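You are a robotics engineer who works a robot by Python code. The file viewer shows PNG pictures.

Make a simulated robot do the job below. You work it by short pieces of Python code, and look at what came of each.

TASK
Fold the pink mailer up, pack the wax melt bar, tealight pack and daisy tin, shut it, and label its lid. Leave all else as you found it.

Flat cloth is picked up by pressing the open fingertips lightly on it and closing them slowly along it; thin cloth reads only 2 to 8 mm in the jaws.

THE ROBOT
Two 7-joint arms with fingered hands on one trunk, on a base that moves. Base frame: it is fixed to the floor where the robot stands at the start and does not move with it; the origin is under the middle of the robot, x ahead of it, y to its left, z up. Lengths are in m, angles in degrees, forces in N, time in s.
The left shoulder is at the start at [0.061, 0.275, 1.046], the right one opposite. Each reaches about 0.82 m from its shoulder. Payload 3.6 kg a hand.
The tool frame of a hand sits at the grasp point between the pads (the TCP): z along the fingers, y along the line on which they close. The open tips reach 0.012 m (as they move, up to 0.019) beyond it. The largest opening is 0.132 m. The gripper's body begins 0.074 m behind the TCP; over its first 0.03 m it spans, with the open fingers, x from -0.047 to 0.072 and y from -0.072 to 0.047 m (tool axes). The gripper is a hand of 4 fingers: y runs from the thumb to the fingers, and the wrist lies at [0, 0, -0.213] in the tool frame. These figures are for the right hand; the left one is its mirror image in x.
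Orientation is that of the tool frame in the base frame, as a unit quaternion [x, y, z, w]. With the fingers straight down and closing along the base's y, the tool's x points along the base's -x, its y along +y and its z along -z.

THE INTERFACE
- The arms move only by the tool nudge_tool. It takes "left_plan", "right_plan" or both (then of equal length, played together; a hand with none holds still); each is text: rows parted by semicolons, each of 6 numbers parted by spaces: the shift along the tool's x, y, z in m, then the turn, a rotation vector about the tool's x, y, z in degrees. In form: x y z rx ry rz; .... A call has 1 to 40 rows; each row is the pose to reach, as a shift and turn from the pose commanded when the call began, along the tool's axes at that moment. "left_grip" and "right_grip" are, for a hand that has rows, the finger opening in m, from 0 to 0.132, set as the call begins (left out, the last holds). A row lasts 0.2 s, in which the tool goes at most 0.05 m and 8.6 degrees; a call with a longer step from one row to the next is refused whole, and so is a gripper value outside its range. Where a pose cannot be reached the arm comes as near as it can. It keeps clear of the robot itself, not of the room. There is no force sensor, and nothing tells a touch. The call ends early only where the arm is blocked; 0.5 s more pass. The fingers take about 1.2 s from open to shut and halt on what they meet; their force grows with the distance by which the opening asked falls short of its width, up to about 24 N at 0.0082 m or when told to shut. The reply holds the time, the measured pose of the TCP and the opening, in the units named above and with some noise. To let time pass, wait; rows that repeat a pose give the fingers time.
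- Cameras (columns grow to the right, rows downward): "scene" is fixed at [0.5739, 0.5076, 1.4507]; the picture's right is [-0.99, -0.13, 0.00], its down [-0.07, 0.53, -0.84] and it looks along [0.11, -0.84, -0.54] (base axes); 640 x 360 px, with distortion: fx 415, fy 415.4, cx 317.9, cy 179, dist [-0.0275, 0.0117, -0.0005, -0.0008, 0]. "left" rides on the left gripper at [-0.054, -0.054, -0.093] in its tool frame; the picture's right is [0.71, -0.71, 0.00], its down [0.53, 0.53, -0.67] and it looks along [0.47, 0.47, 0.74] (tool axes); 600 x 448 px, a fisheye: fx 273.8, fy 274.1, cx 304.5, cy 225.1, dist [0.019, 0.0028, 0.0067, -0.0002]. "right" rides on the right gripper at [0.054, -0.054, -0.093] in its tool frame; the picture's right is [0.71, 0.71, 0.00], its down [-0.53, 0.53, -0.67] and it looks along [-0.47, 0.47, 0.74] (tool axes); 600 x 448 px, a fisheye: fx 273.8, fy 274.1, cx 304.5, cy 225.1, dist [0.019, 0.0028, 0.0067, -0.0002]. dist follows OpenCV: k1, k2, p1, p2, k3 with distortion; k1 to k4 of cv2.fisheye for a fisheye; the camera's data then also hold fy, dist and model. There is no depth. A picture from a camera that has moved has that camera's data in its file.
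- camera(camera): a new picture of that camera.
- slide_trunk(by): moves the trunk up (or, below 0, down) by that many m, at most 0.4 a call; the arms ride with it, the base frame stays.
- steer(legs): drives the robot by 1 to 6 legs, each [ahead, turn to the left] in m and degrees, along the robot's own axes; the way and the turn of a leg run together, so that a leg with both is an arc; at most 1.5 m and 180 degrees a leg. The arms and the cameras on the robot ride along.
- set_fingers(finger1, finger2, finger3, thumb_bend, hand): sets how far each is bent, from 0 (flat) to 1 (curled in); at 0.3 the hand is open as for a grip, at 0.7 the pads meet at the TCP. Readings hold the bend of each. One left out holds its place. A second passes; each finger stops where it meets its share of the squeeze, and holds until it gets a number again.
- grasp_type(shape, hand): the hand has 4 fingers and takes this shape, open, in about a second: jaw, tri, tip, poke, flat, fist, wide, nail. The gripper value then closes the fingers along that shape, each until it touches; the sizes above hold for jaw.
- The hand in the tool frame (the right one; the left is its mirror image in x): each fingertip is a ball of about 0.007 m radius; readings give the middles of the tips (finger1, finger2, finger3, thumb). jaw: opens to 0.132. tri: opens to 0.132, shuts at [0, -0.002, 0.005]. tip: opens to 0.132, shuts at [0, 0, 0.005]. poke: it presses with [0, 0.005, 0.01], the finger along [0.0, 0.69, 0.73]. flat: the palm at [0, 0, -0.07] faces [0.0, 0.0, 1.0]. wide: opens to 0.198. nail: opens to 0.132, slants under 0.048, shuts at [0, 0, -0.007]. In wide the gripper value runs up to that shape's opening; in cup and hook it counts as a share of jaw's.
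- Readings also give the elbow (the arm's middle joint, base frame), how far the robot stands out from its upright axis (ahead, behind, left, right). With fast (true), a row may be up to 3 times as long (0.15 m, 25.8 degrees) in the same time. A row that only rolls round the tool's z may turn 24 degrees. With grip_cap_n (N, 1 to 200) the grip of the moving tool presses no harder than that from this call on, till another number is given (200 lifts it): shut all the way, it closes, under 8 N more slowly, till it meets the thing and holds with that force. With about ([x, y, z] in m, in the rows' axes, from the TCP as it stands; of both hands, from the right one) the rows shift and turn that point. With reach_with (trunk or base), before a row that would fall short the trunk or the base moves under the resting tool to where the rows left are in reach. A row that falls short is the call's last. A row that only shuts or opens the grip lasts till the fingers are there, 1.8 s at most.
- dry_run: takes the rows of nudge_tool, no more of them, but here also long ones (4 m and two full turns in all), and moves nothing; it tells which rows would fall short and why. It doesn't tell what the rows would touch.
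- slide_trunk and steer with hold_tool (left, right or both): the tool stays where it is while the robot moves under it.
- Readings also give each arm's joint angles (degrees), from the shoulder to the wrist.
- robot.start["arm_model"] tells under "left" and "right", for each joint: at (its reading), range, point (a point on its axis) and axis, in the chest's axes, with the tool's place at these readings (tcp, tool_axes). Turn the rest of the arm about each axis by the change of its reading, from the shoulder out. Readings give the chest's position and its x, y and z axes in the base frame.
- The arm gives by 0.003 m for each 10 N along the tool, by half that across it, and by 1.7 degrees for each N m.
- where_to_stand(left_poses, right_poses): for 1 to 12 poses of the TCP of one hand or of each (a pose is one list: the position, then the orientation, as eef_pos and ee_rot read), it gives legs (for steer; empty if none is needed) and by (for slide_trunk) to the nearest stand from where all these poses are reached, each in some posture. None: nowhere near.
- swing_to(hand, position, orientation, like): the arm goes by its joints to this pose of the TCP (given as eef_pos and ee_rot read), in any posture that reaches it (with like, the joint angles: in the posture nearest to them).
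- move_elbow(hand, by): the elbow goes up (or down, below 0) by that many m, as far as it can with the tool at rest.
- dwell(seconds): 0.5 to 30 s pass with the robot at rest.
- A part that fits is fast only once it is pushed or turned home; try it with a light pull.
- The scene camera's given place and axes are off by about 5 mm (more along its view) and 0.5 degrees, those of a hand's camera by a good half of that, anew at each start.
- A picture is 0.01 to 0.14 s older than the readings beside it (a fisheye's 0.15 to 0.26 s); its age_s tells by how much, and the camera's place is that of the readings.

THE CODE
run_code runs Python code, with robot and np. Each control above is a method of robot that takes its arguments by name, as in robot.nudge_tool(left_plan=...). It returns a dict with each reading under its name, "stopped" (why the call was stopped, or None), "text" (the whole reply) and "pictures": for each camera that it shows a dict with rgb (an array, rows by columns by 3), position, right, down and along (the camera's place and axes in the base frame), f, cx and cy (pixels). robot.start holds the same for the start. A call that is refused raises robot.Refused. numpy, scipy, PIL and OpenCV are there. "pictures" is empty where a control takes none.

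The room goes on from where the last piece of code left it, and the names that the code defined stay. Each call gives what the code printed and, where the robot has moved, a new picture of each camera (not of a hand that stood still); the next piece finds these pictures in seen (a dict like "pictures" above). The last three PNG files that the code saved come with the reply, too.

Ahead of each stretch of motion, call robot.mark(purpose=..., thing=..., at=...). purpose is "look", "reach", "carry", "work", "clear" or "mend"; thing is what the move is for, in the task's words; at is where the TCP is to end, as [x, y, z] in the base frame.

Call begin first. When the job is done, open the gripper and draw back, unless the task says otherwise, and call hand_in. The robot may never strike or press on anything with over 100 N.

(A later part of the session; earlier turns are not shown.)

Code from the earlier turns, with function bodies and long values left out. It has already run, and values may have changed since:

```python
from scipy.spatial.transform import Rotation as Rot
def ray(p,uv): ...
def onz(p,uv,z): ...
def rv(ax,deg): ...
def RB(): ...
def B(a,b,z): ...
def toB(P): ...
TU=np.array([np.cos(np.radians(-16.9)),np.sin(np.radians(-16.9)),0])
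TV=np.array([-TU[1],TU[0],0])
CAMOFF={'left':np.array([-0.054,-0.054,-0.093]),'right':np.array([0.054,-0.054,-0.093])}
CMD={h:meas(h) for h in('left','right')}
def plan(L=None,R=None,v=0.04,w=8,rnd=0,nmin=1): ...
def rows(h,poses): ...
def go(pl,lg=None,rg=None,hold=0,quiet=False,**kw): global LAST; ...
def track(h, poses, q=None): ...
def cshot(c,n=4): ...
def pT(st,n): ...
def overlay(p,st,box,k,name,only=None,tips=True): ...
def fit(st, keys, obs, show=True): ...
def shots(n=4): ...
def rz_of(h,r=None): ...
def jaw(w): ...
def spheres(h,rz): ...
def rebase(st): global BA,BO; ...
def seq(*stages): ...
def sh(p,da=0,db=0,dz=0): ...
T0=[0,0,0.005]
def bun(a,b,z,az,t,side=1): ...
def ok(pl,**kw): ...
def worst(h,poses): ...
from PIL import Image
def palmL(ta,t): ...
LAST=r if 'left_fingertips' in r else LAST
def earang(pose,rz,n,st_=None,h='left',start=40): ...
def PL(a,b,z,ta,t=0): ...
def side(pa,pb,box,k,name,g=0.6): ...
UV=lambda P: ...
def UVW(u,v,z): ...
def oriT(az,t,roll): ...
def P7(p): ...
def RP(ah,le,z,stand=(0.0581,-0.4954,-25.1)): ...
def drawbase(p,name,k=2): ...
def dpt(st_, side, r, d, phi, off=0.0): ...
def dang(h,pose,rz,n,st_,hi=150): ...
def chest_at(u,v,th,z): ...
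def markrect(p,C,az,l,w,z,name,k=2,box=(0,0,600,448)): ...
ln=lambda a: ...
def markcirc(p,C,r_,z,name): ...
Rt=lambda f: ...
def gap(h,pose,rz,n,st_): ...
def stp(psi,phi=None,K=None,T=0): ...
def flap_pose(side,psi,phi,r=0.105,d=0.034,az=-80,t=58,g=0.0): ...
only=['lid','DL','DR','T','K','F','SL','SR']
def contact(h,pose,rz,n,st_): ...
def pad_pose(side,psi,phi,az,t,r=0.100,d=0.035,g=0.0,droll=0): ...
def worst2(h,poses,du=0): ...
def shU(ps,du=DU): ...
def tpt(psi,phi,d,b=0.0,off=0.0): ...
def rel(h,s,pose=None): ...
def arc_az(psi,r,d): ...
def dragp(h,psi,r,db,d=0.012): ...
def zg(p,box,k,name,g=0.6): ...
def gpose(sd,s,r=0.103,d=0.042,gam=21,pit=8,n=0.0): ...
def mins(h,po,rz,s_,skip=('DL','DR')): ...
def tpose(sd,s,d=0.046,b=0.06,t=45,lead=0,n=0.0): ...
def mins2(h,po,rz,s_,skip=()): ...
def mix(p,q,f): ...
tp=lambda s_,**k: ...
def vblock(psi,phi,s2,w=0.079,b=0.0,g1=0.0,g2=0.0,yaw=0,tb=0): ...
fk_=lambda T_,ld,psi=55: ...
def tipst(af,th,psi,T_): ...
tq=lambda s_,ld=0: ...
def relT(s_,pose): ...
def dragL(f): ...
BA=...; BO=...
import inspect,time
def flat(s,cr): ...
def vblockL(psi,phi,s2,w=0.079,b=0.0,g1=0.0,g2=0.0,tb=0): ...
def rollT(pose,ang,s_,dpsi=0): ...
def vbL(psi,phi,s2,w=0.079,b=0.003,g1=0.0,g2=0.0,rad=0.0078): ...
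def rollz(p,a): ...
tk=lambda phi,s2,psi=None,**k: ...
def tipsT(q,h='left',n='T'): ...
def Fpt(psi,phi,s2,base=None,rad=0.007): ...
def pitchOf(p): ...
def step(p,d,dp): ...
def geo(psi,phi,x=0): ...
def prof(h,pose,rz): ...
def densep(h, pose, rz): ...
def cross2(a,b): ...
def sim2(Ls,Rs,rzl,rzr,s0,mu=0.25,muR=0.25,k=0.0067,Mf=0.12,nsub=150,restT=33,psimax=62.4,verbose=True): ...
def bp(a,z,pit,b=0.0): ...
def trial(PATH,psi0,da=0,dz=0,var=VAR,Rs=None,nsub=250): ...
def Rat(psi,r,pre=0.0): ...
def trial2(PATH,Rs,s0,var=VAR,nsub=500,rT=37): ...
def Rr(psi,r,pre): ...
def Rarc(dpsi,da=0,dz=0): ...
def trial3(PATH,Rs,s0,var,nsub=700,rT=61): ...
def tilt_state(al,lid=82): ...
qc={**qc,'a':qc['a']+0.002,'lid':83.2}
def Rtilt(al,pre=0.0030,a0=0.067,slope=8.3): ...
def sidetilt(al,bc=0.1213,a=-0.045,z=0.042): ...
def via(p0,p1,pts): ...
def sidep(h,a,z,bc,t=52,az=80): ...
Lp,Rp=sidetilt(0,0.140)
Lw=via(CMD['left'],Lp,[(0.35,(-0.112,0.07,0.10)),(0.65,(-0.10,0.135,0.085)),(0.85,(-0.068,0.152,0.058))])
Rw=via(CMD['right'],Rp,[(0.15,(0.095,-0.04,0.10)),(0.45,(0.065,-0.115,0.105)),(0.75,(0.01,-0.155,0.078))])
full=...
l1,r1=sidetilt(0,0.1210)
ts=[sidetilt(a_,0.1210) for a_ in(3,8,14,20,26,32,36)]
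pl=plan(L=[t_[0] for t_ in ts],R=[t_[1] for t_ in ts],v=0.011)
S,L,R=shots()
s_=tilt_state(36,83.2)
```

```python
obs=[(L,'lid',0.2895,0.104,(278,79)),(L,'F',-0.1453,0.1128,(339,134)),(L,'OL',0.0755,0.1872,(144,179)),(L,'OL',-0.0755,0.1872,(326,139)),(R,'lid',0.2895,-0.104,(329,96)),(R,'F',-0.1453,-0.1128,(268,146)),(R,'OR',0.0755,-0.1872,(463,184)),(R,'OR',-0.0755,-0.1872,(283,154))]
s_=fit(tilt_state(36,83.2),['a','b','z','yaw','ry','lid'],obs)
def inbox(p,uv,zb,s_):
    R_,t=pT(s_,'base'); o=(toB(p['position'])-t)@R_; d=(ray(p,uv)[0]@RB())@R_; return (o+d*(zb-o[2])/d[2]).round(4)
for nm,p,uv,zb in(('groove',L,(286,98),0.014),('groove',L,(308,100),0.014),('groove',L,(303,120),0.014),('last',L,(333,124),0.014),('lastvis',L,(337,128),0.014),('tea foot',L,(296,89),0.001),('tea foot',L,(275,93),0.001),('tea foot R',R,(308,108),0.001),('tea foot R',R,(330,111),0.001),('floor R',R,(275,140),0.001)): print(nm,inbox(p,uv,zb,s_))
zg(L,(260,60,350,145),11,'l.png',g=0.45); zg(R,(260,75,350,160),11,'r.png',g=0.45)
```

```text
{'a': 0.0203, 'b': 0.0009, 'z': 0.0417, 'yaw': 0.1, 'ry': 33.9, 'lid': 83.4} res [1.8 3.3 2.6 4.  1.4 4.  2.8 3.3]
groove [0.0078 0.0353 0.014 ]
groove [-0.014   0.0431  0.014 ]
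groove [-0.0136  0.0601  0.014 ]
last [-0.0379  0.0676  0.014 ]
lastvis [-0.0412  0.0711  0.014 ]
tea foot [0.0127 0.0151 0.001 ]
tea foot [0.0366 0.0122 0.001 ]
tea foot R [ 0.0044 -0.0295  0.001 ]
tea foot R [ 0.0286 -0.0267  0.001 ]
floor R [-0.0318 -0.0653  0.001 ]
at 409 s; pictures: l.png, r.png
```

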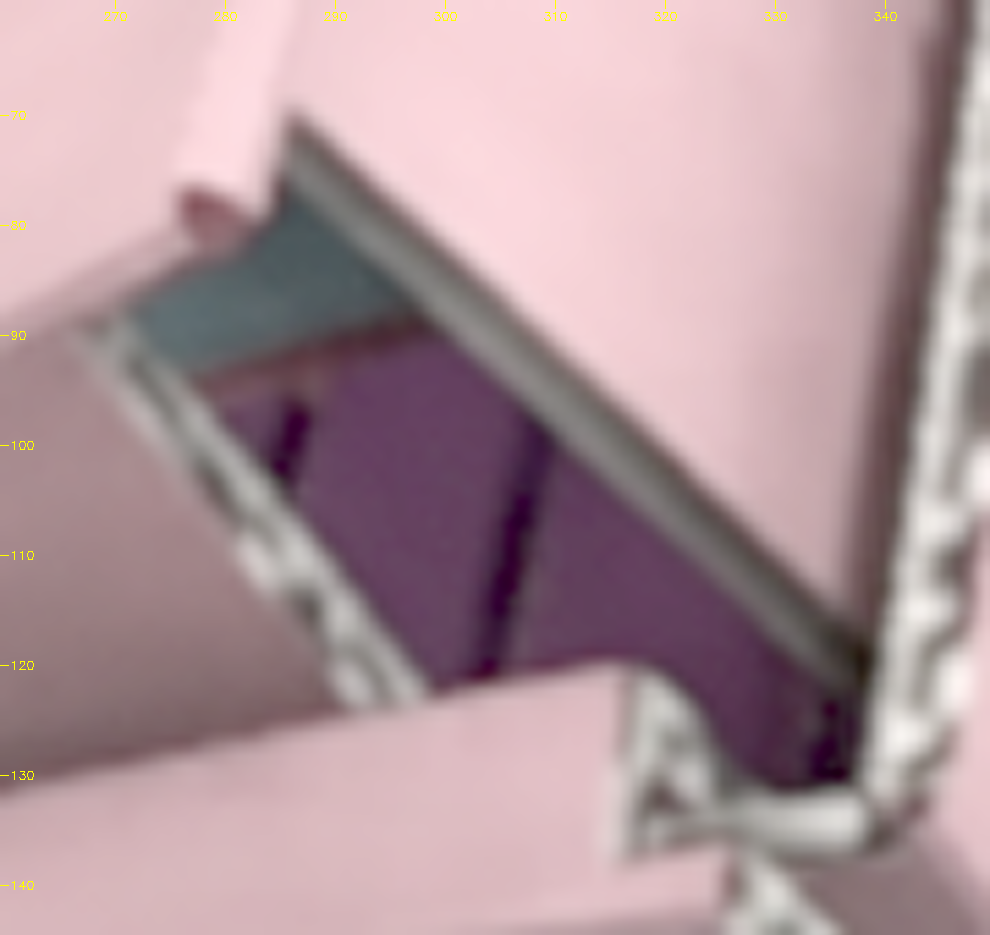

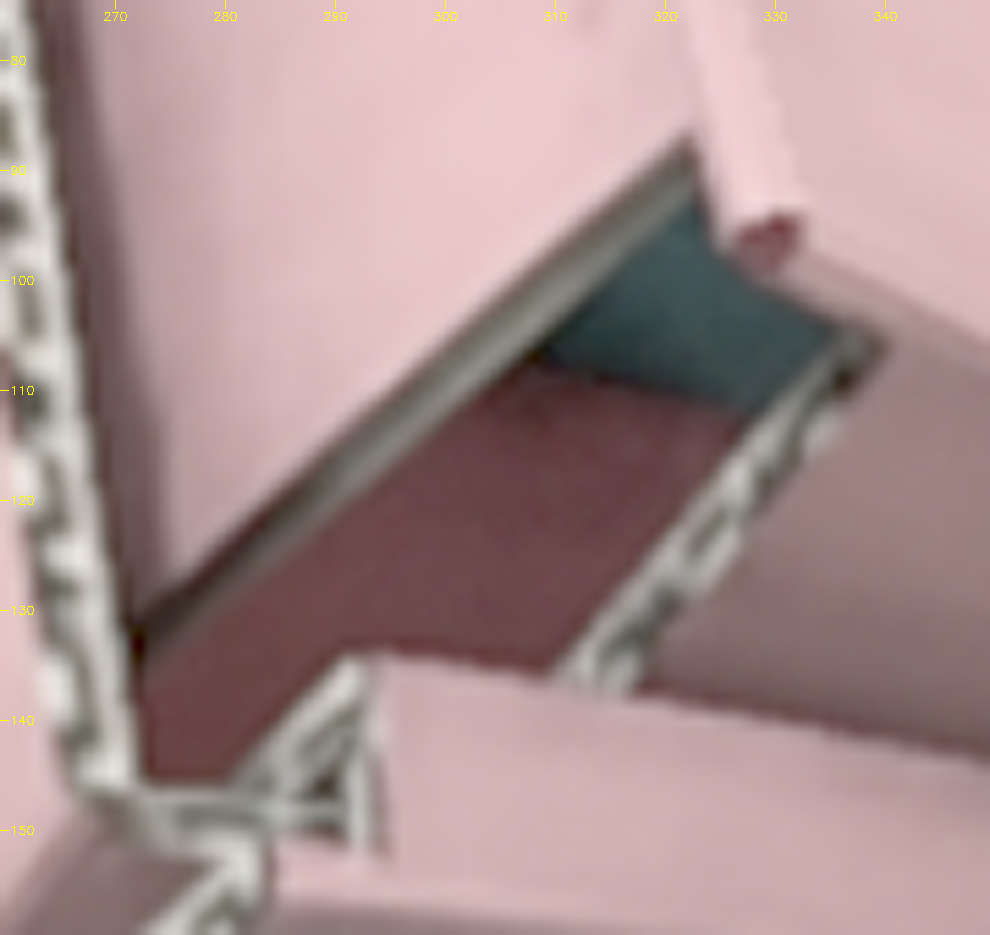

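```python
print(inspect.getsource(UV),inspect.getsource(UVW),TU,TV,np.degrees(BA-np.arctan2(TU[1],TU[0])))
def sheetpose(P,ell,n,gam):
    # pinch of a sheet at P; ell = its long axis, n = its normal; the hand points gam to the right of ell, camera on top
    z=Rot.from_rotvec(-np.radians(gam)*n).apply(ell); c=n; e=np.cross(z,c); Rm=np.stack([(e-c)/2**.5,(-c-e)/2**.5,z],1); return (P-Rm@np.array(T0),Rm)
UZ=np.array([0,0,1.])
def placeP(gam,tau=11,da=0,db=0):
    t=np.radians(tau); ell=RB()@[np.cos(t),0,-np.sin(t)]; n=RB()@[np.sin(t),0,np.cos(t)]; far=B(0.0625+da,-0.0185+db,0.074); return sheetpose(far-0.108*ell,ell,n,gam)
def pickP(gam):
    ell=rv([0,0,1],2.4)@TU; return sheetpose(0.643*TU+0.169*TV+0.87*UZ,ell,UZ,gam)
def reachtest(h,po):
    pl={h:[po]}; r=robot.dry_run(**{h+'_plan':rows(h,[po])}); return [l[:200] for l in r['text'].split('\n') if 'fingertips' not in l]
for gam in(0,20,35):
    for nm,po in(('pick',pickP(gam)),('place',placeP(gam)),('place+4',placeP(gam,da=0.04))):
        w_=po[0]-0.213*po[1][:,2]; print(gam,nm,'wrist',round(w_@TU,3),round(w_@TV,3),round(w_[2],3),reachtest('left',po)); track('left',plan(L=[po])['left'])
```

```text
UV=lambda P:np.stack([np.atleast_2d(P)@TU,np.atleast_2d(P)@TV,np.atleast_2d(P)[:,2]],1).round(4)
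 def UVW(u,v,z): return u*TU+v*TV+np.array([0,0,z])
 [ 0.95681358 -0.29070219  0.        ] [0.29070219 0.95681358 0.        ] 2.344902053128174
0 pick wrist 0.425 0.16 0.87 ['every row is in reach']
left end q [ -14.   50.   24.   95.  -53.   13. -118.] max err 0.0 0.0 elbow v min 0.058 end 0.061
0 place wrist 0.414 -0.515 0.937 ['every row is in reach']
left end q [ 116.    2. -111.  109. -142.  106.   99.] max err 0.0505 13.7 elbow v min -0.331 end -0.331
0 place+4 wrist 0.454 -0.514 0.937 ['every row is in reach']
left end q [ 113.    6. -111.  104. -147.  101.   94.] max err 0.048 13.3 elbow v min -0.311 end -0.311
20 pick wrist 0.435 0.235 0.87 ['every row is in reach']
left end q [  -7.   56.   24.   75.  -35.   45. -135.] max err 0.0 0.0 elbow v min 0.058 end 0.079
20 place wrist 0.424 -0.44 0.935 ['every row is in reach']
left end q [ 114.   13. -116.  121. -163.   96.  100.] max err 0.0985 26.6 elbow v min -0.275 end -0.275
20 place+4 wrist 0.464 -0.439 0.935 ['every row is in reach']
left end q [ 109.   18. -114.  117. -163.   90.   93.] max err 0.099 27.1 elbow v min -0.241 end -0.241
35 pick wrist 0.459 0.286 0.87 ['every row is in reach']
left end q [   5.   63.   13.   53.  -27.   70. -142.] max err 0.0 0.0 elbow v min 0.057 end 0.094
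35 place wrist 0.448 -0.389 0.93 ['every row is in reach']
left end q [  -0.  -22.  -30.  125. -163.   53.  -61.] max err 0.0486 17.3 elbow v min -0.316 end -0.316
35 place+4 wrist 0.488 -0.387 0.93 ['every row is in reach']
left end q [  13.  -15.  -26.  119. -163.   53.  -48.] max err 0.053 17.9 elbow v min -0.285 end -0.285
at 409 s; pictures: scene
```

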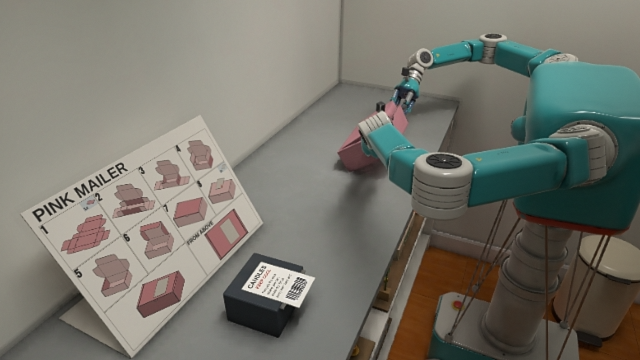

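```python
def dr(h,poses):
    r=robot.dry_run(**{h+'_plan':rows(h,poses)}); return r
for gam in(10,25,35):
  for da,db in((0,0),(0.03,0.04)):
    pk=pickP(gam); pc=placeP(gam,da=da,db=db); up=lambda p,z:(p[0]+[0,0,z],p[1]); back=(pk[0]-0.05*pk[1][:,2],pk[1])
    m0=mix(CMD['left'],back,0.5); m0=(UVW(0.56,-0.10,0.95),m0[1])
    r=dr('left',[m0,back,pk,up(pk,0.05),up(mix(pk,pc,0.33),0.05),up(mix(pk,pc,0.66),0.05),up(pc,0.04),pc,(pc[0]-0.05*pc[1][:,2],pc[1])])
    print(gam,da,[l[:330] for l in r['text'].split('\n') if 'fingertips' not in l])
print(list(r))
```

```text
10 0 ['left hand would fall short: row 6, 7, 8, 9 (row 6: joint 4, 5 at its end (1 is at the shoulder); short by 0.121 m and 3.0 degrees; another posture of the arm reaches the last pose; with reach_with the robot looks for a place from which the rows are in reach)']
10 0.03 ['left hand would fall short: row 6 (row 6: joint 4, 7 at its end (1 is at the shoulder); short by 0.045 m and 1.0 degrees; another posture of the arm reaches the last pose; with reach_with the robot looks for a place from which the rows are in reach)']
25 0 ['left hand would fall short: row 6, 7, 8, 9 (row 6: joint 4 at its end (1 is at the shoulder); short by 0.022 m and 0.0 degrees; another posture of the arm reaches the last pose; with reach_with the robot looks for a place from which the rows are in reach)']
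25 0.03 ['every row is in reach']
35 0 ['every row is in reach']
35 0.03 ['every row is in reach']
['stopped', 'text', 'every row is in reach', 'left fingertips at the last pose, as now bent (base frame)', 'pictures']
at 409 s; pictures: scene
```

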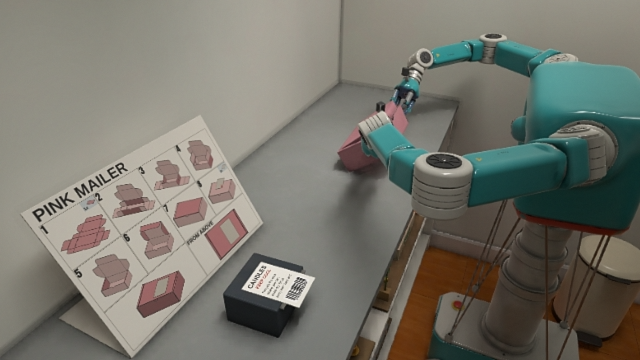

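```python
ts=[sidetilt(a_,0.1208) for a_ in(41,46)]
def shifted(a_,f): return tuple(sh(p,0.03*f,0.03*f,0) for p in sidetilt(a_,0.1208))
td=[shifted(a_,f) for a_,f in((40,0),(32,0),(24,0.1),(16,0.45),(9,0.8),(4,0.97),(0,1))]
pl=seq(dict(L=[t_[0] for t_ in ts],R=[t_[1] for t_ in ts],v=0.011,hold=2),dict(L=[t_[0] for t_ in td[:-1]],R=[t_[1] for t_ in td[:-1]],v=0.014),dict(L=[td[-1][0]],R=[td[-1][1]],v=0.005)); assert ok(pl); print(len(pl['left']))
robot.mark(purpose='mend',thing='pink mailer (tilt the goods back and set it down)',at=td[-1][0][0].tolist())
go(pl)
S,L,R=shots()
q={**qc,'a':0.032,'b':0.03}
overlay(S,q,(320,70,440,190),8,'s.png',only=only)
overlay(L,q,(0,0,600,448),2,'l.png',only=['lid','OL','F'])
overlay(R,q,(0,0,600,448),2,'r.png',only=['lid','OR','F'])
```

```text
14
t 412.5 stopped None
left B [-0.0169  0.159   0.0427] err mm [ 0.4  2.7 -0.3] deg 0.6 w 0.0001 jaw bend [0.7, 0.7, 0.7, 0.7] q [ 65.  69. -71. 110. -65.  32. -88.] elbow v 0.051 z 1.045
   tips tool [[-0.006, 0.0002, 0.0055], [0.0003, 0.0051, 0.0061], [0.0057, -0.0003, 0.0062], [-0.0001, -0.0026, 0.0053]]
   tips B [[-0.0113, 0.1531, 0.0426], [-0.0131, 0.1572, 0.0359], [-0.0206, 0.1557, 0.0359], [-0.0176, 0.1534, 0.0409]]
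right B [-0.0159 -0.0996  0.0436] err mm [ 0.8 -1.8  1.5] deg 0.4 w 0.0 jaw bend [0.71, 0.71, 0.7, 0.7] q [ 67.  63. -71. 103. -61.  37. -94.] elbow v -0.966 z 1.032
   tips tool [[0.0065, -0.0005, 0.0054], [0.0004, 0.0054, 0.0049], [-0.0062, -0.0001, 0.006], [-0.0004, -0.004, 0.0046]]
   tips B [[-0.0104, -0.0931, 0.0442], [-0.0115, -0.0986, 0.0378], [-0.0199, -0.0967, 0.0365], [-0.018, -0.0939, 0.0428]]
at 413 s; pictures: scene, right, left, s.png, l.png, r.png
```

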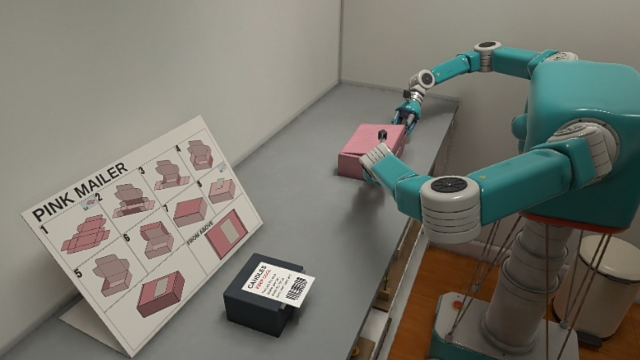

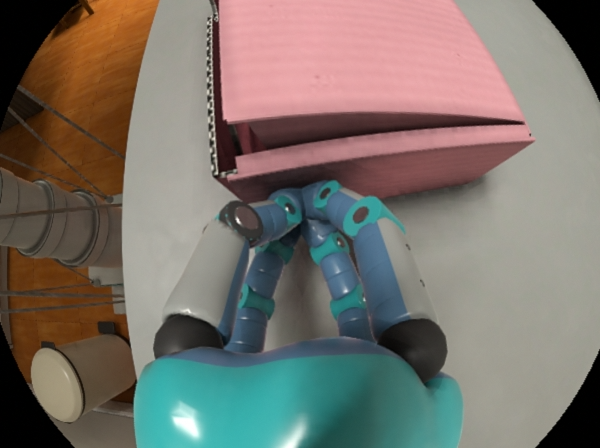

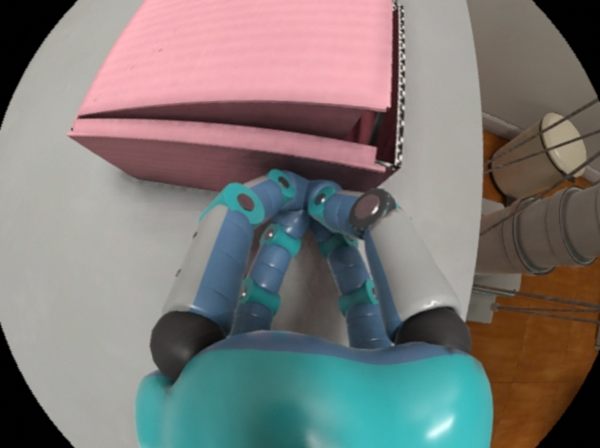

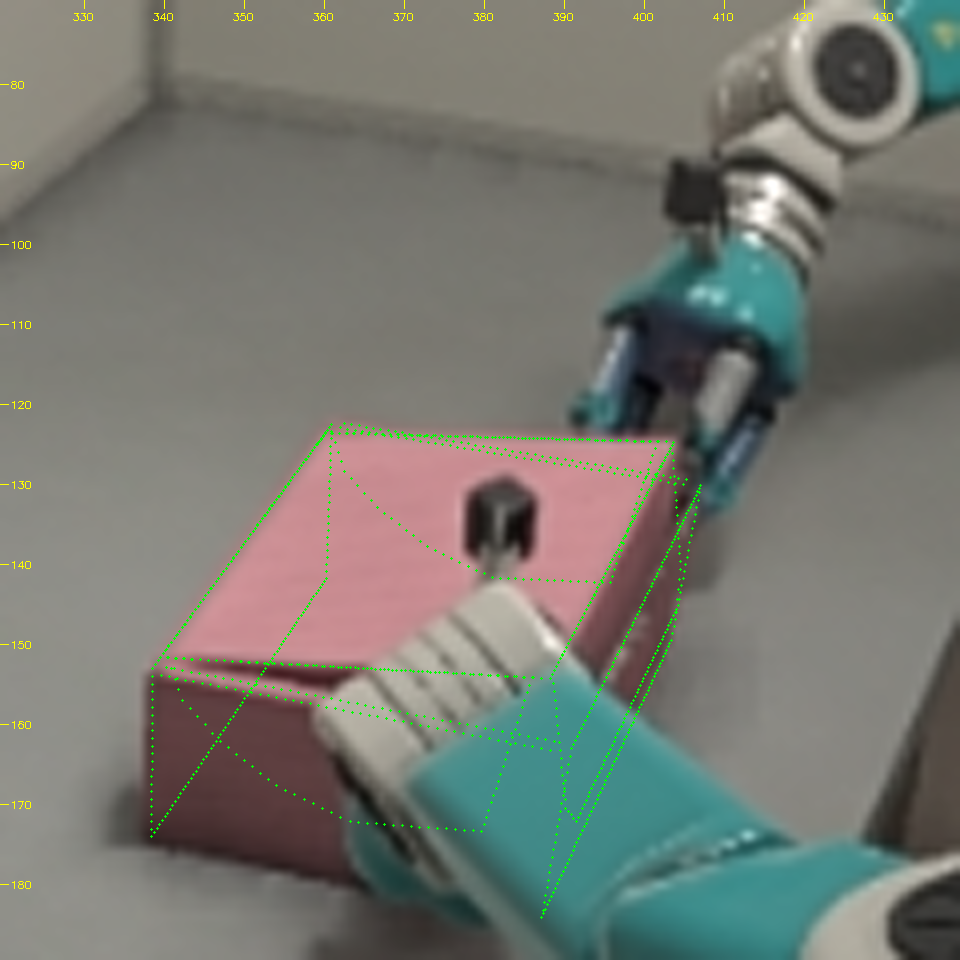

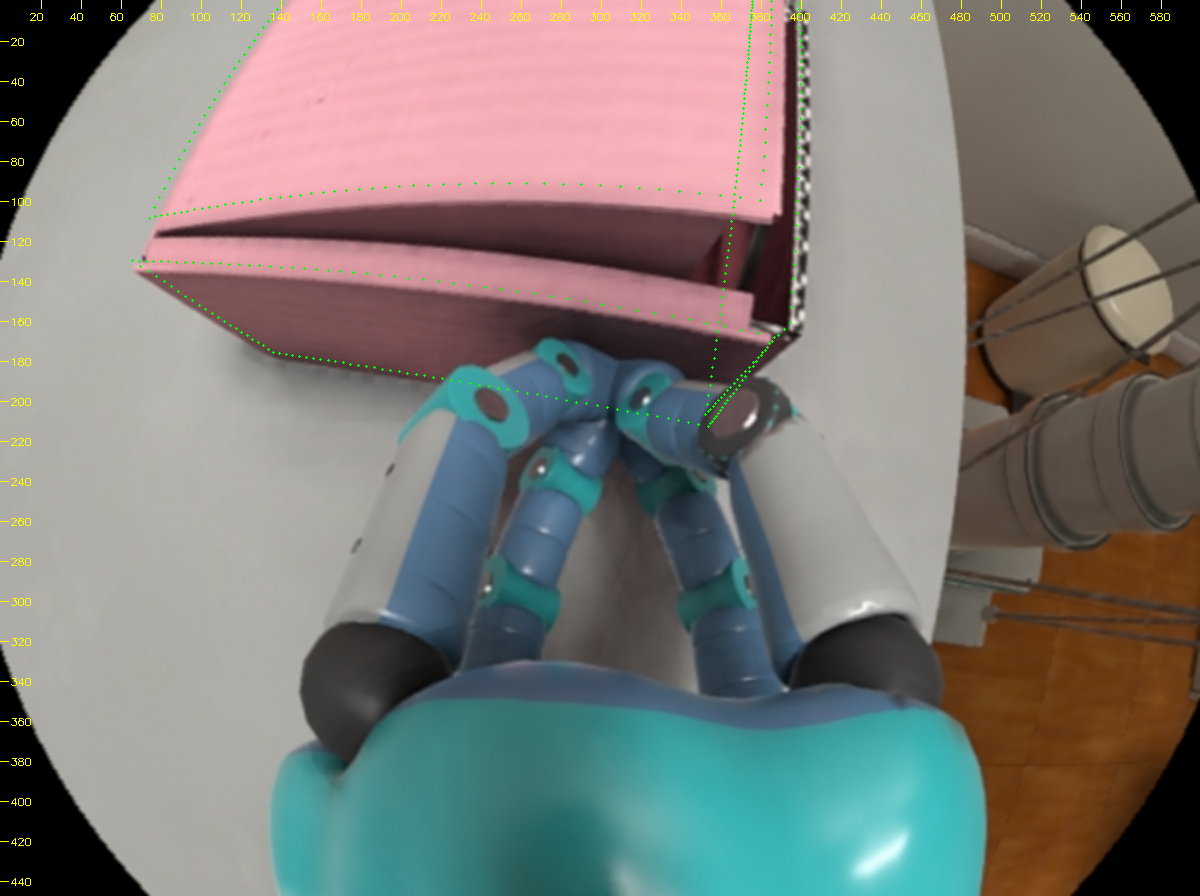

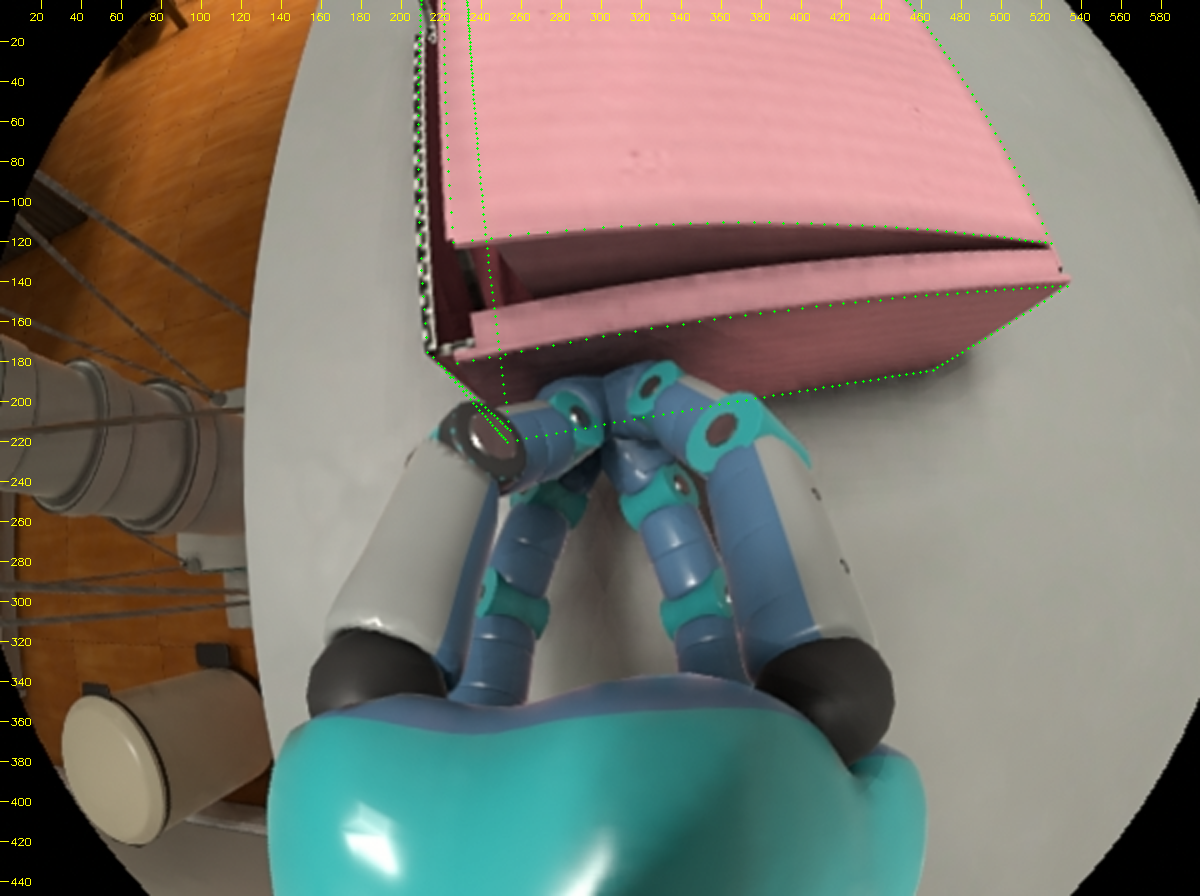

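```python
obs=[(L,'lid',0.2895,0.104,(388,108)),(L,'F',-0.1453,0.1128,(399,164)),(L,'OL',0.0755,0.1872,(68,134)),(L,'OL',-0.0755,0.1872,(385,171)),(L,'OL',0.0755,0.1163,(138,178)),(R,'lid',0.2895,-0.104,(227,122)),(R,'F',-0.1453,-0.1128,(215,173)),(R,'OR',0.0755,-0.1872,(534,141)),(R,'OR',-0.0755,-0.1872,(229,181)),(R,'OR',0.0755,-0.1163,(467,185)),(S,'OL',0.0755,0.1163,(337.3,174.2))]
q=fit({**qc,'a':0.031,'b':0.03},['a','b','yaw','lid'],obs)
st=rebase(q); qc=dict(st); print(BO@TU,BO@TV)
Rm=bun(0,0,0,-80,32,-1)[1]
def press(a,b,z,Rm=Rm,h='right'):
    # lowest fingertip's middle at (a,b,z)
    Tb=np.array(LAST[h+'_fingertips'])@(RB().T@Rm).T; i=Tb[:,2].argmin(); return (B(a,b,z)-RB()@Tb[i],Rm)
pT_=press(-0.052,-0.012,0.103); pD=press(-0.052,-0.012,0.0768)
r0=sh(CMD['right'],0,-0.016,0.006)
Rw=[r0]+via(r0,pT_,[(0.2,(-0.048,-0.145,0.085)),(0.5,(-0.05,-0.115,0.122)),(0.8,(-0.05,-0.05,0.122))])
Lw=[sh(CMD['left'],0,0.016,0.006),sh(CMD['left'],-0.005,0.04,0.03)]
pl=seq(dict(L=[Lw[0]],R=[r0],v=0.012),dict(L=Lw[1:],R=Rw[1:],v=0.032,rnd=1),dict(R=[pD],v=0.0055)); assert ok(pl); print(len(pl['left']))
print([mins2('right',r_,rz_of('right'),qc)[:1] for r_ in pl['right']])
robot.mark(purpose='work',thing='pink mailer (press the lid shut)',at=pD[0].tolist())
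go(pl)
S,L,R=shots()
q={**qc,'lid':91.5,'T':87}
overlay(S,q,(320,70,440,190),8,'s.png',only=only)
overlay(L,q,(0,0,600,448),2,'l.png',only=['lid','OL','F'])
overlay(R,q,(0,0,600,448),2,'r.png',only=['lid','F'])
```

```text
{'a': 0.0318, 'b': 0.0313, 'yaw': 0.6, 'lid': 84.0} res [5.1 1.5 2.3 5.7 1.5 2.5 1.1 2.5 6.  3.4 1. ]
0.7015475038898251 -0.4536550596461331
14
[['F-thm 19'], ['FR-f1d 16'], ['FR-f1d 17'], ['lid-thd 20'], ['lid-f3d 15'], ['lid-f3d 18'], ['lid-f3d 18'], ['lid-f3d 13'], ['lid-f3d 4'], ['lid-f3d -1'], ['lid-f3d -6'], ['lid-f2d -8'], ['F-f3m 16'], ['F-f3m 12']]
t 415.7 stopped None
left B [-0.0533  0.1648  0.071 ] err mm [-0.4 -0.6 -2. ] deg 0.4 w 0.0001 jaw bend [0.7, 0.71, 0.7, 0.7] q [ 65.  76. -68. 112. -57.  36. -94.] elbow v 0.076 z 1.062
   tips tool [[-0.006, 0.0002, 0.0055], [0.0003, 0.0051, 0.0061], [0.0057, -0.0003, 0.0062], [-0.0001, -0.0026, 0.0053]]
   tips B [[-0.0478, 0.1588, 0.0709], [-0.0495, 0.163, 0.0642], [-0.057, 0.1616, 0.0642], [-0.0541, 0.1592, 0.0692]]
right B [-0.0478 -0.0129  0.0852] err mm [-0.2 -0.6  1. ] deg 0.4 w 0.0 jaw bend [0.71, 0.71, 0.7, 0.7] q [ 96.  44. -84.  97. -75.  49. -60.] elbow v -0.842 z 1.113
   tips tool [[0.0065, -0.0005, 0.0054], [0.0004, 0.0054, 0.0049], [-0.0062, -0.0001, 0.006], [0.0003, -0.0041, 0.0064]]
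   tips B [[-0.0424, -0.0067, 0.0833], [-0.0438, -0.014, 0.0792], [-0.0522, -0.0126, 0.0778], [-0.0494, -0.0065, 0.0815]]
at 416 s; pictures: scene, right, left, s.png, l.png, r.png
```

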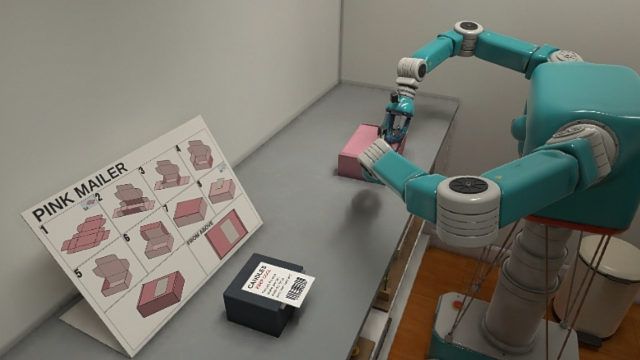

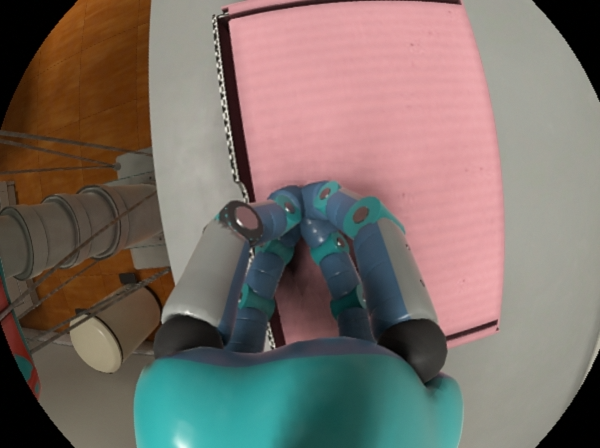

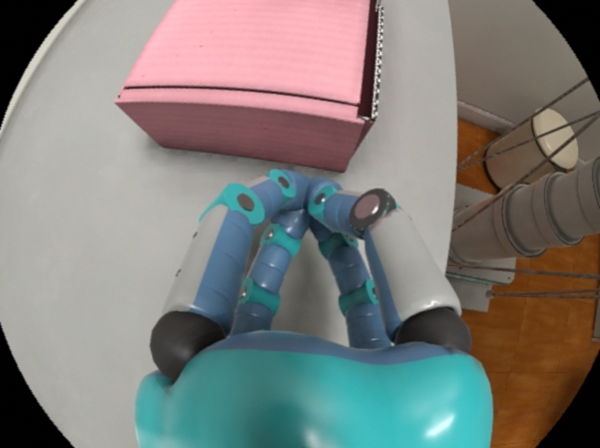

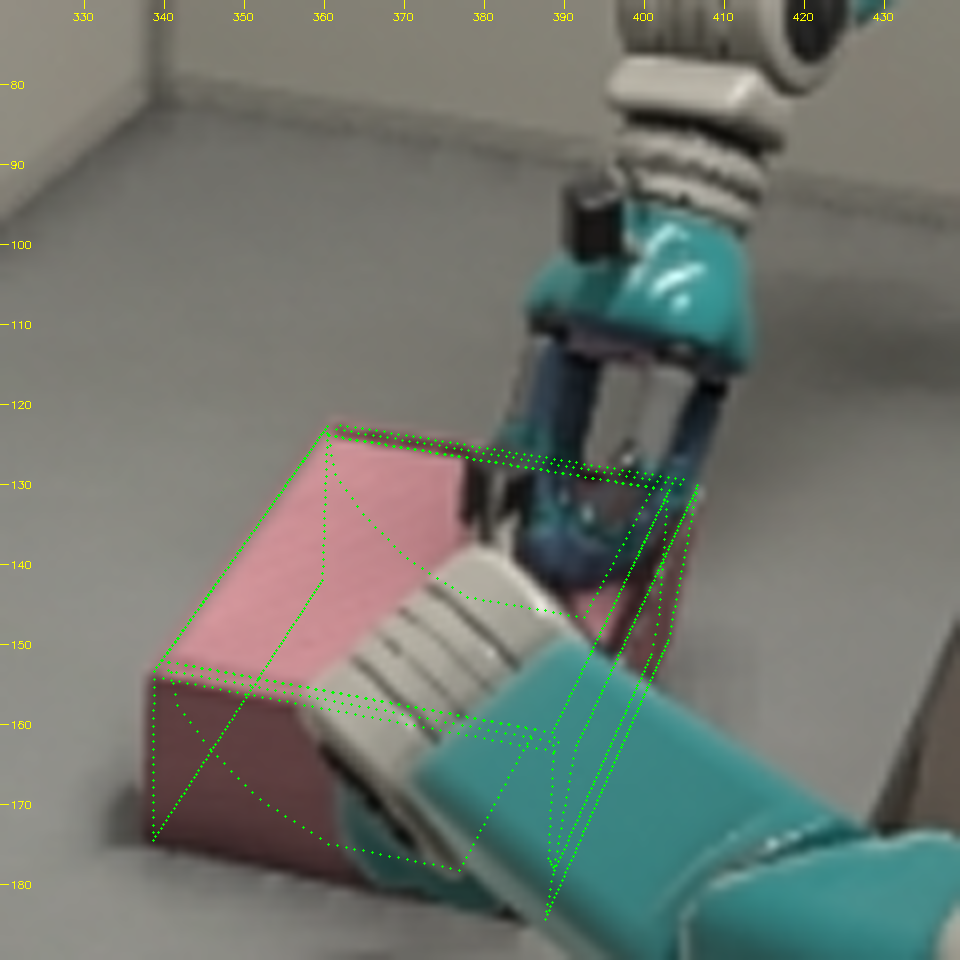

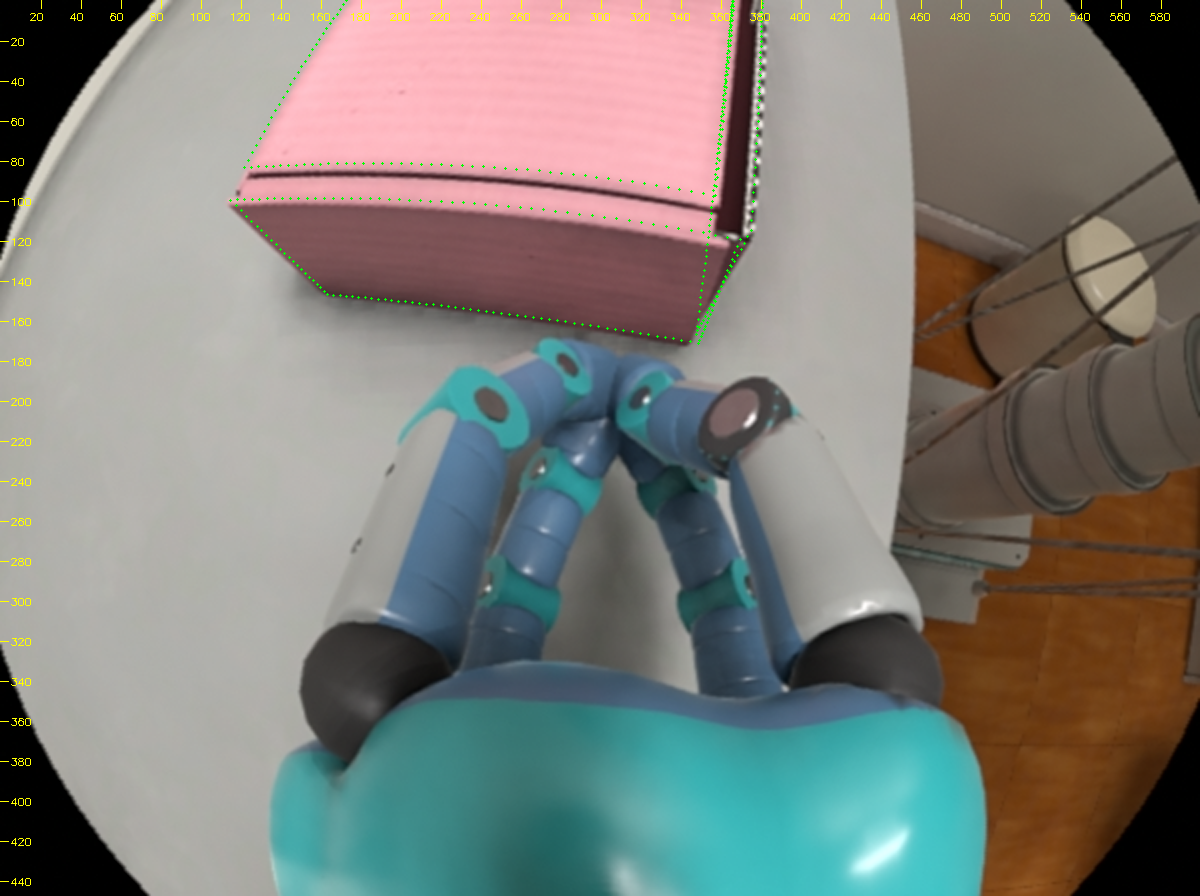

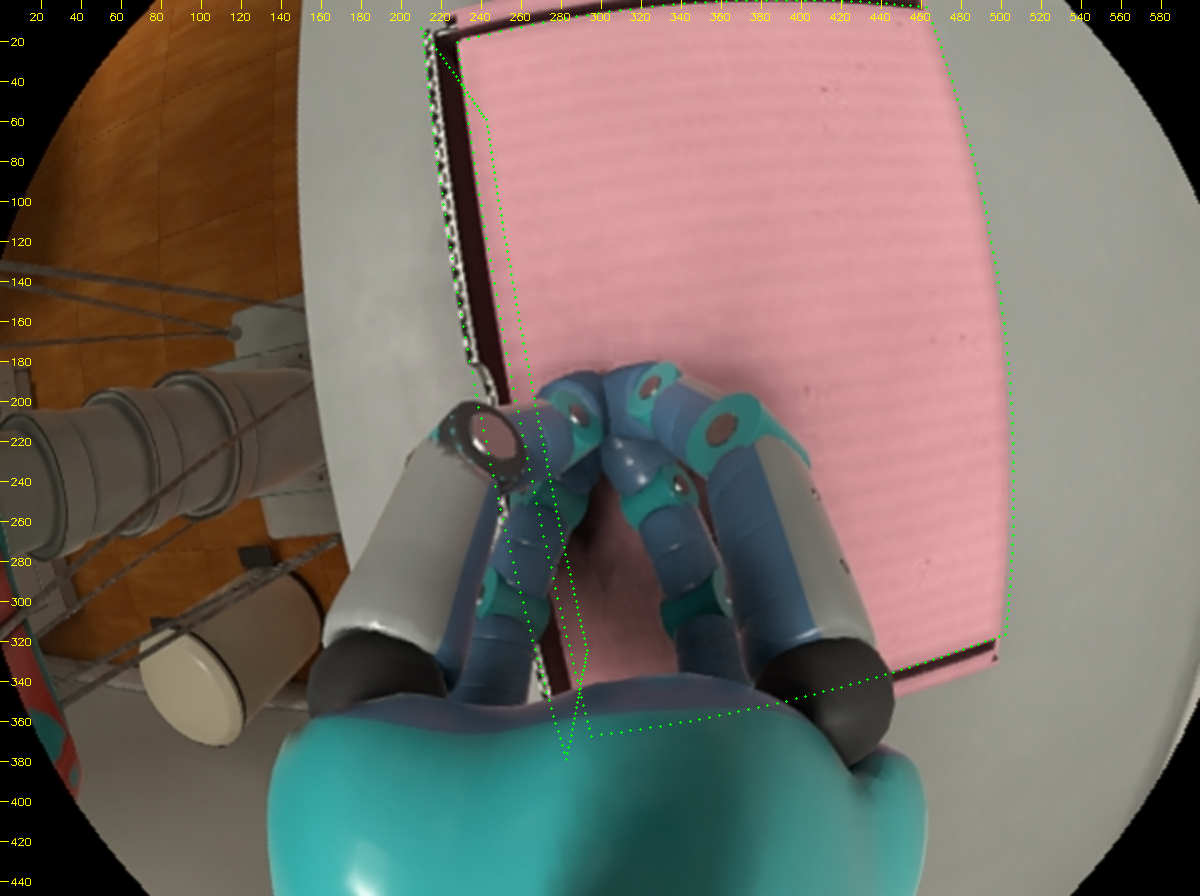

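```python
S=cshot('scene',12)
zg(S,(215,245,325,345),9,'a.png',g=0.5)
zg(S,(130,200,270,325),7,'b.png',g=0.8)
```

```text
at 416 s; pictures: a.png, b.png
```

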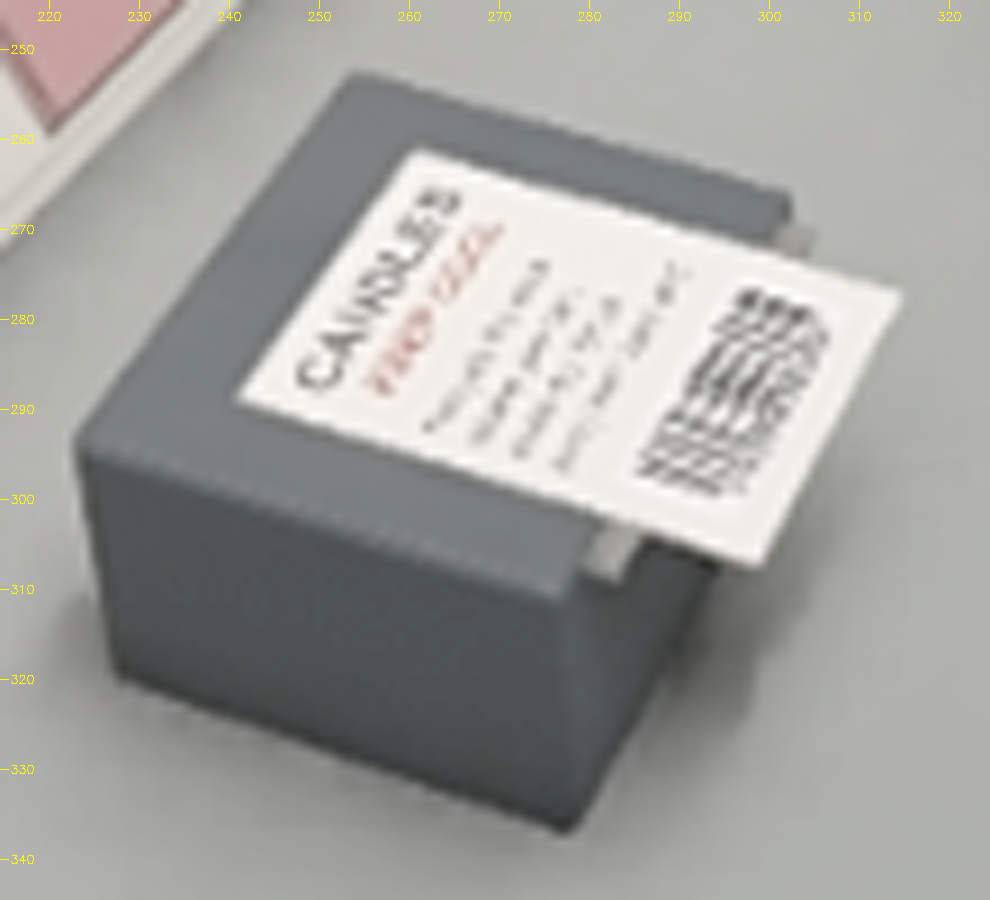

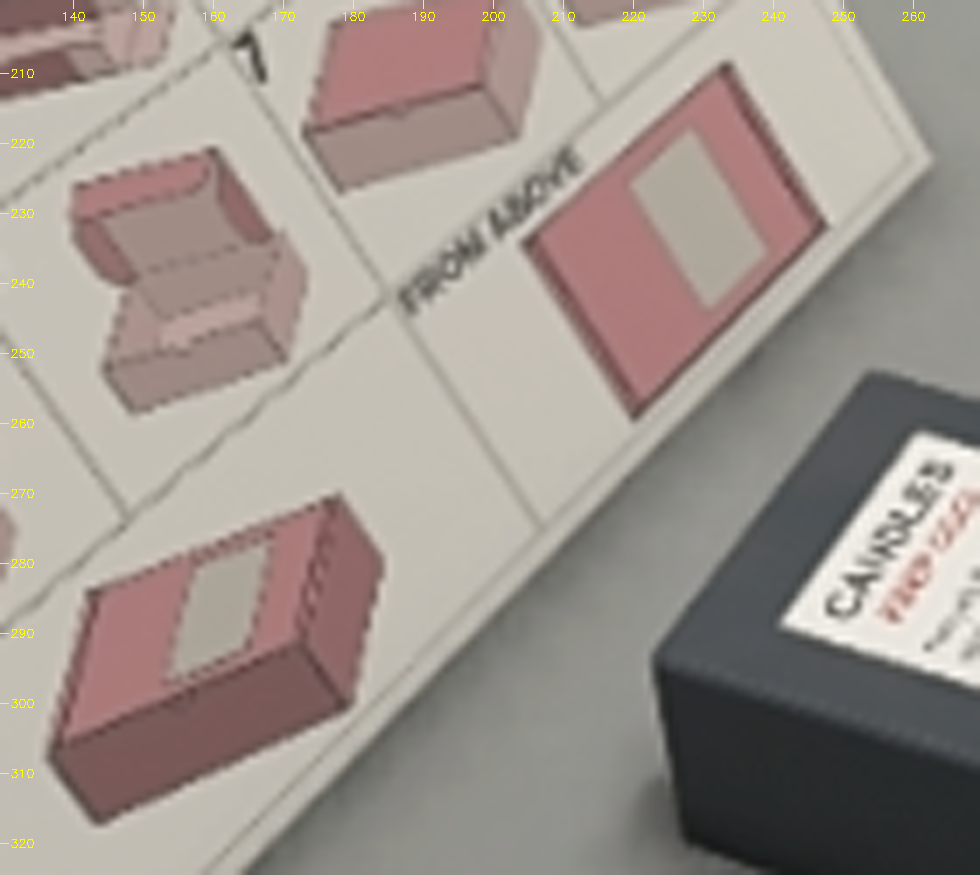

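```python
Xb=onz(S,(278,337.3),0.801)[0]; d=ray(S,(276.5,311))[0]; o=S['position']; t_=((Xb-o)[:2]@d[:2])/(d[:2]@d[:2]); print('printer corner',UV(Xb),'top',UV(o+d*t_))
LC=[(260.5,261),(315,277),(299,307.5),(240.5,289)]; print(UV(onz(S,np.array(LC),0.87)),'bar',UV(onz(S,np.array([(305,269.5),(283.5,307.5)]),0.868)))
pk=pickP(20); look=(pk[0]-0.075*pk[1][:,2]+[0,0,0.015],pk[1])
c0=CMD['left']
Lw=[(UVW(0.62,-0.18,0.905),mix(c0,look,0.3)[1]),(UVW(0.585,0.0,0.915),mix(c0,look,0.7)[1]),(UVW(0.565,0.13,0.897),mix(c0,look,0.95)[1]),look]
hov=press(0.035,-0.035,0.125)
Rw=[sh(CMD['right'],0,0,0.022),hov]
pl=plan(L=Lw,R=Rw,v=0.042,w=8,rnd=1); print(len(pl['left']),ok(pl)); o=track('left',pl['left']); print([UV(p[0])[0].round(3).tolist() for p in pl['left']]); print([toB(p[0]).round(3).tolist() for p in pl['right']])
```

```text
printer corner [[0.6637 0.234  0.801 ]] top [[0.6629 0.2335 0.8729]]
[[0.7536 0.1347 0.87  ]
 [0.6361 0.1299 0.87  ]
 [0.6317 0.2084 0.87  ]
 [0.7495 0.214  0.87  ]] bar [[0.6631 0.1179 0.868 ]
 [0.6575 0.2181 0.868 ]]
12 True
left end q [ -19.   55.   33.   79.  -31.   51. -135.] max err 0.0 0.0 elbow v min 0.078 end 0.078
[[0.633, -0.252, 0.885], [0.626, -0.212, 0.896], [0.618, -0.172, 0.904], [0.611, -0.132, 0.908], [0.603, -0.092, 0.91], [0.595, -0.051, 0.912], [0.587, -0.01, 0.913], [0.58, 0.03, 0.91], [0.574, 0.071, 0.905], [0.569, 0.112, 0.899], [0.566, 0.152, 0.892], [0.567, 0.193, 0.885]]
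[[-0.048, -0.012, 0.094], [-0.046, -0.013, 0.102], [-0.04, -0.014, 0.108], [-0.032, -0.016, 0.111], [-0.023, -0.019, 0.114], [-0.014, -0.021, 0.116], [-0.005, -0.023, 0.119], [0.004, -0.026, 0.122], [0.013, -0.028, 0.124], [0.022, -0.031, 0.127], [0.031, -0.033, 0.13], [0.039, -0.035, 0.132]]
at 416 s; pictures: scene
```

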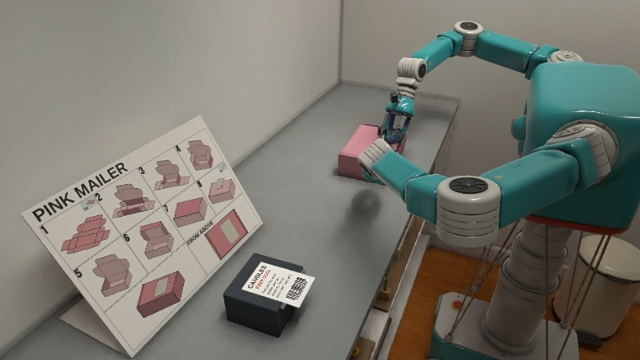

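```python
def clrP(po,rz):
    Sx,N=spheres('left',rz); W=UV(po[0]+Sx[:,:3]@po[1].T); out=[]
    for nm,lo,hi in(('printer',(0.663,0.105,0.8),(0.78,0.24,0.872)),('bar',(0.655,0.117,0.864),(0.665,0.22,0.871)),('label',(0.631,0.129,0.870),(0.754,0.214,0.873)),('table',(0.53,-1,0.7),(1.1,1,0.801))):
        d=np.linalg.norm(np.maximum(0,np.maximum(np.array(lo)-W,W-np.array(hi))),axis=1)-Sx[:,3]; out.append('%s %s %d'%(nm,N[d.argmin()],d.min()*1000))
    return out
for p in pl['left'][4:]: print(clrP(p,jaw(0.03)))
assert ok(pl)
robot.mark(purpose='reach',thing='label',at=look[0].tolist())
go(pl,lg=0.026)
S,L,R=shots()
Image.fromarray(L['rgb']).resize((1200,896),Image.BICUBIC).save('l.png')
q={**qc,'lid':91.5,'T':87}
overlay(S,q,(320,70,440,190),8,'s.png',only=only)
overlay(R,q,(0,0,600,448),2,'r.png',only=['lid','F'])
```

```text
['printer palm 145', 'bar palm 149', 'label palm 144', 'table f3m 78']
['printer f2p 120', 'bar f2p 125', 'label f2p 124', 'table f3p 78']
['printer f2p 101', 'bar f2p 103', 'label f2p 96', 'table f3p 76']
['printer f2m 85', 'bar f2m 85', 'label f2p 74', 'table f3p 71']
['printer f2d 75', 'bar f2d 72', 'label f2m 55', 'table f3p 65']
['printer f2d 77', 'bar f2d 69', 'label f2d 45', 'table f3p 58']
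['printer f2d 79', 'bar f2d 71', 'label f2d 47', 'table f2p 51']
['printer f2d 79', 'bar f2d 71', 'label f2d 47', 'table f2p 42']
t 419.3 stopped None
left B [-0.1046  0.6554  0.0825] err mm [-2.9  2.6 -1.5] deg 0.1 w 0.0254 jaw bend [0.62, 0.62, 0.62, 0.62] q [ -26.   65.   23.   78.   -8.   48. -150.] elbow v 0.097 z 0.951
   tips tool [[-0.0203, 0.0002, 0.0062], [-0.0007, 0.0194, 0.0054], [0.0196, 0.0005, 0.0055], [0.0004, -0.0197, 0.0044]]
   tips B [[-0.0937, 0.6668, 0.0967], [-0.0946, 0.6668, 0.0693], [-0.1043, 0.6409, 0.0683], [-0.1055, 0.6406, 0.0962]]
right B [ 0.0395 -0.0354  0.133 ] err mm [-0.  -0.1  0.6] deg 0.3 w 0.0 jaw bend [0.71, 0.71, 0.7, 0.7] q [ 96.  38. -78.  71. -64.  62. -79.] elbow v -0.811 z 1.115
   tips tool [[0.0065, -0.0005, 0.0054], [0.0004, 0.0054, 0.0049], [-0.0062, -0.0001, 0.006], [0.0003, -0.0041, 0.0064]]
   tips B [[0.0449, -0.0292, 0.1311], [0.0434, -0.0365, 0.127], [0.035, -0.0351, 0.1256], [0.0379, -0.029, 0.1292]]
at 419 s; pictures: scene, right, left, l.png, s.png, r.png
```

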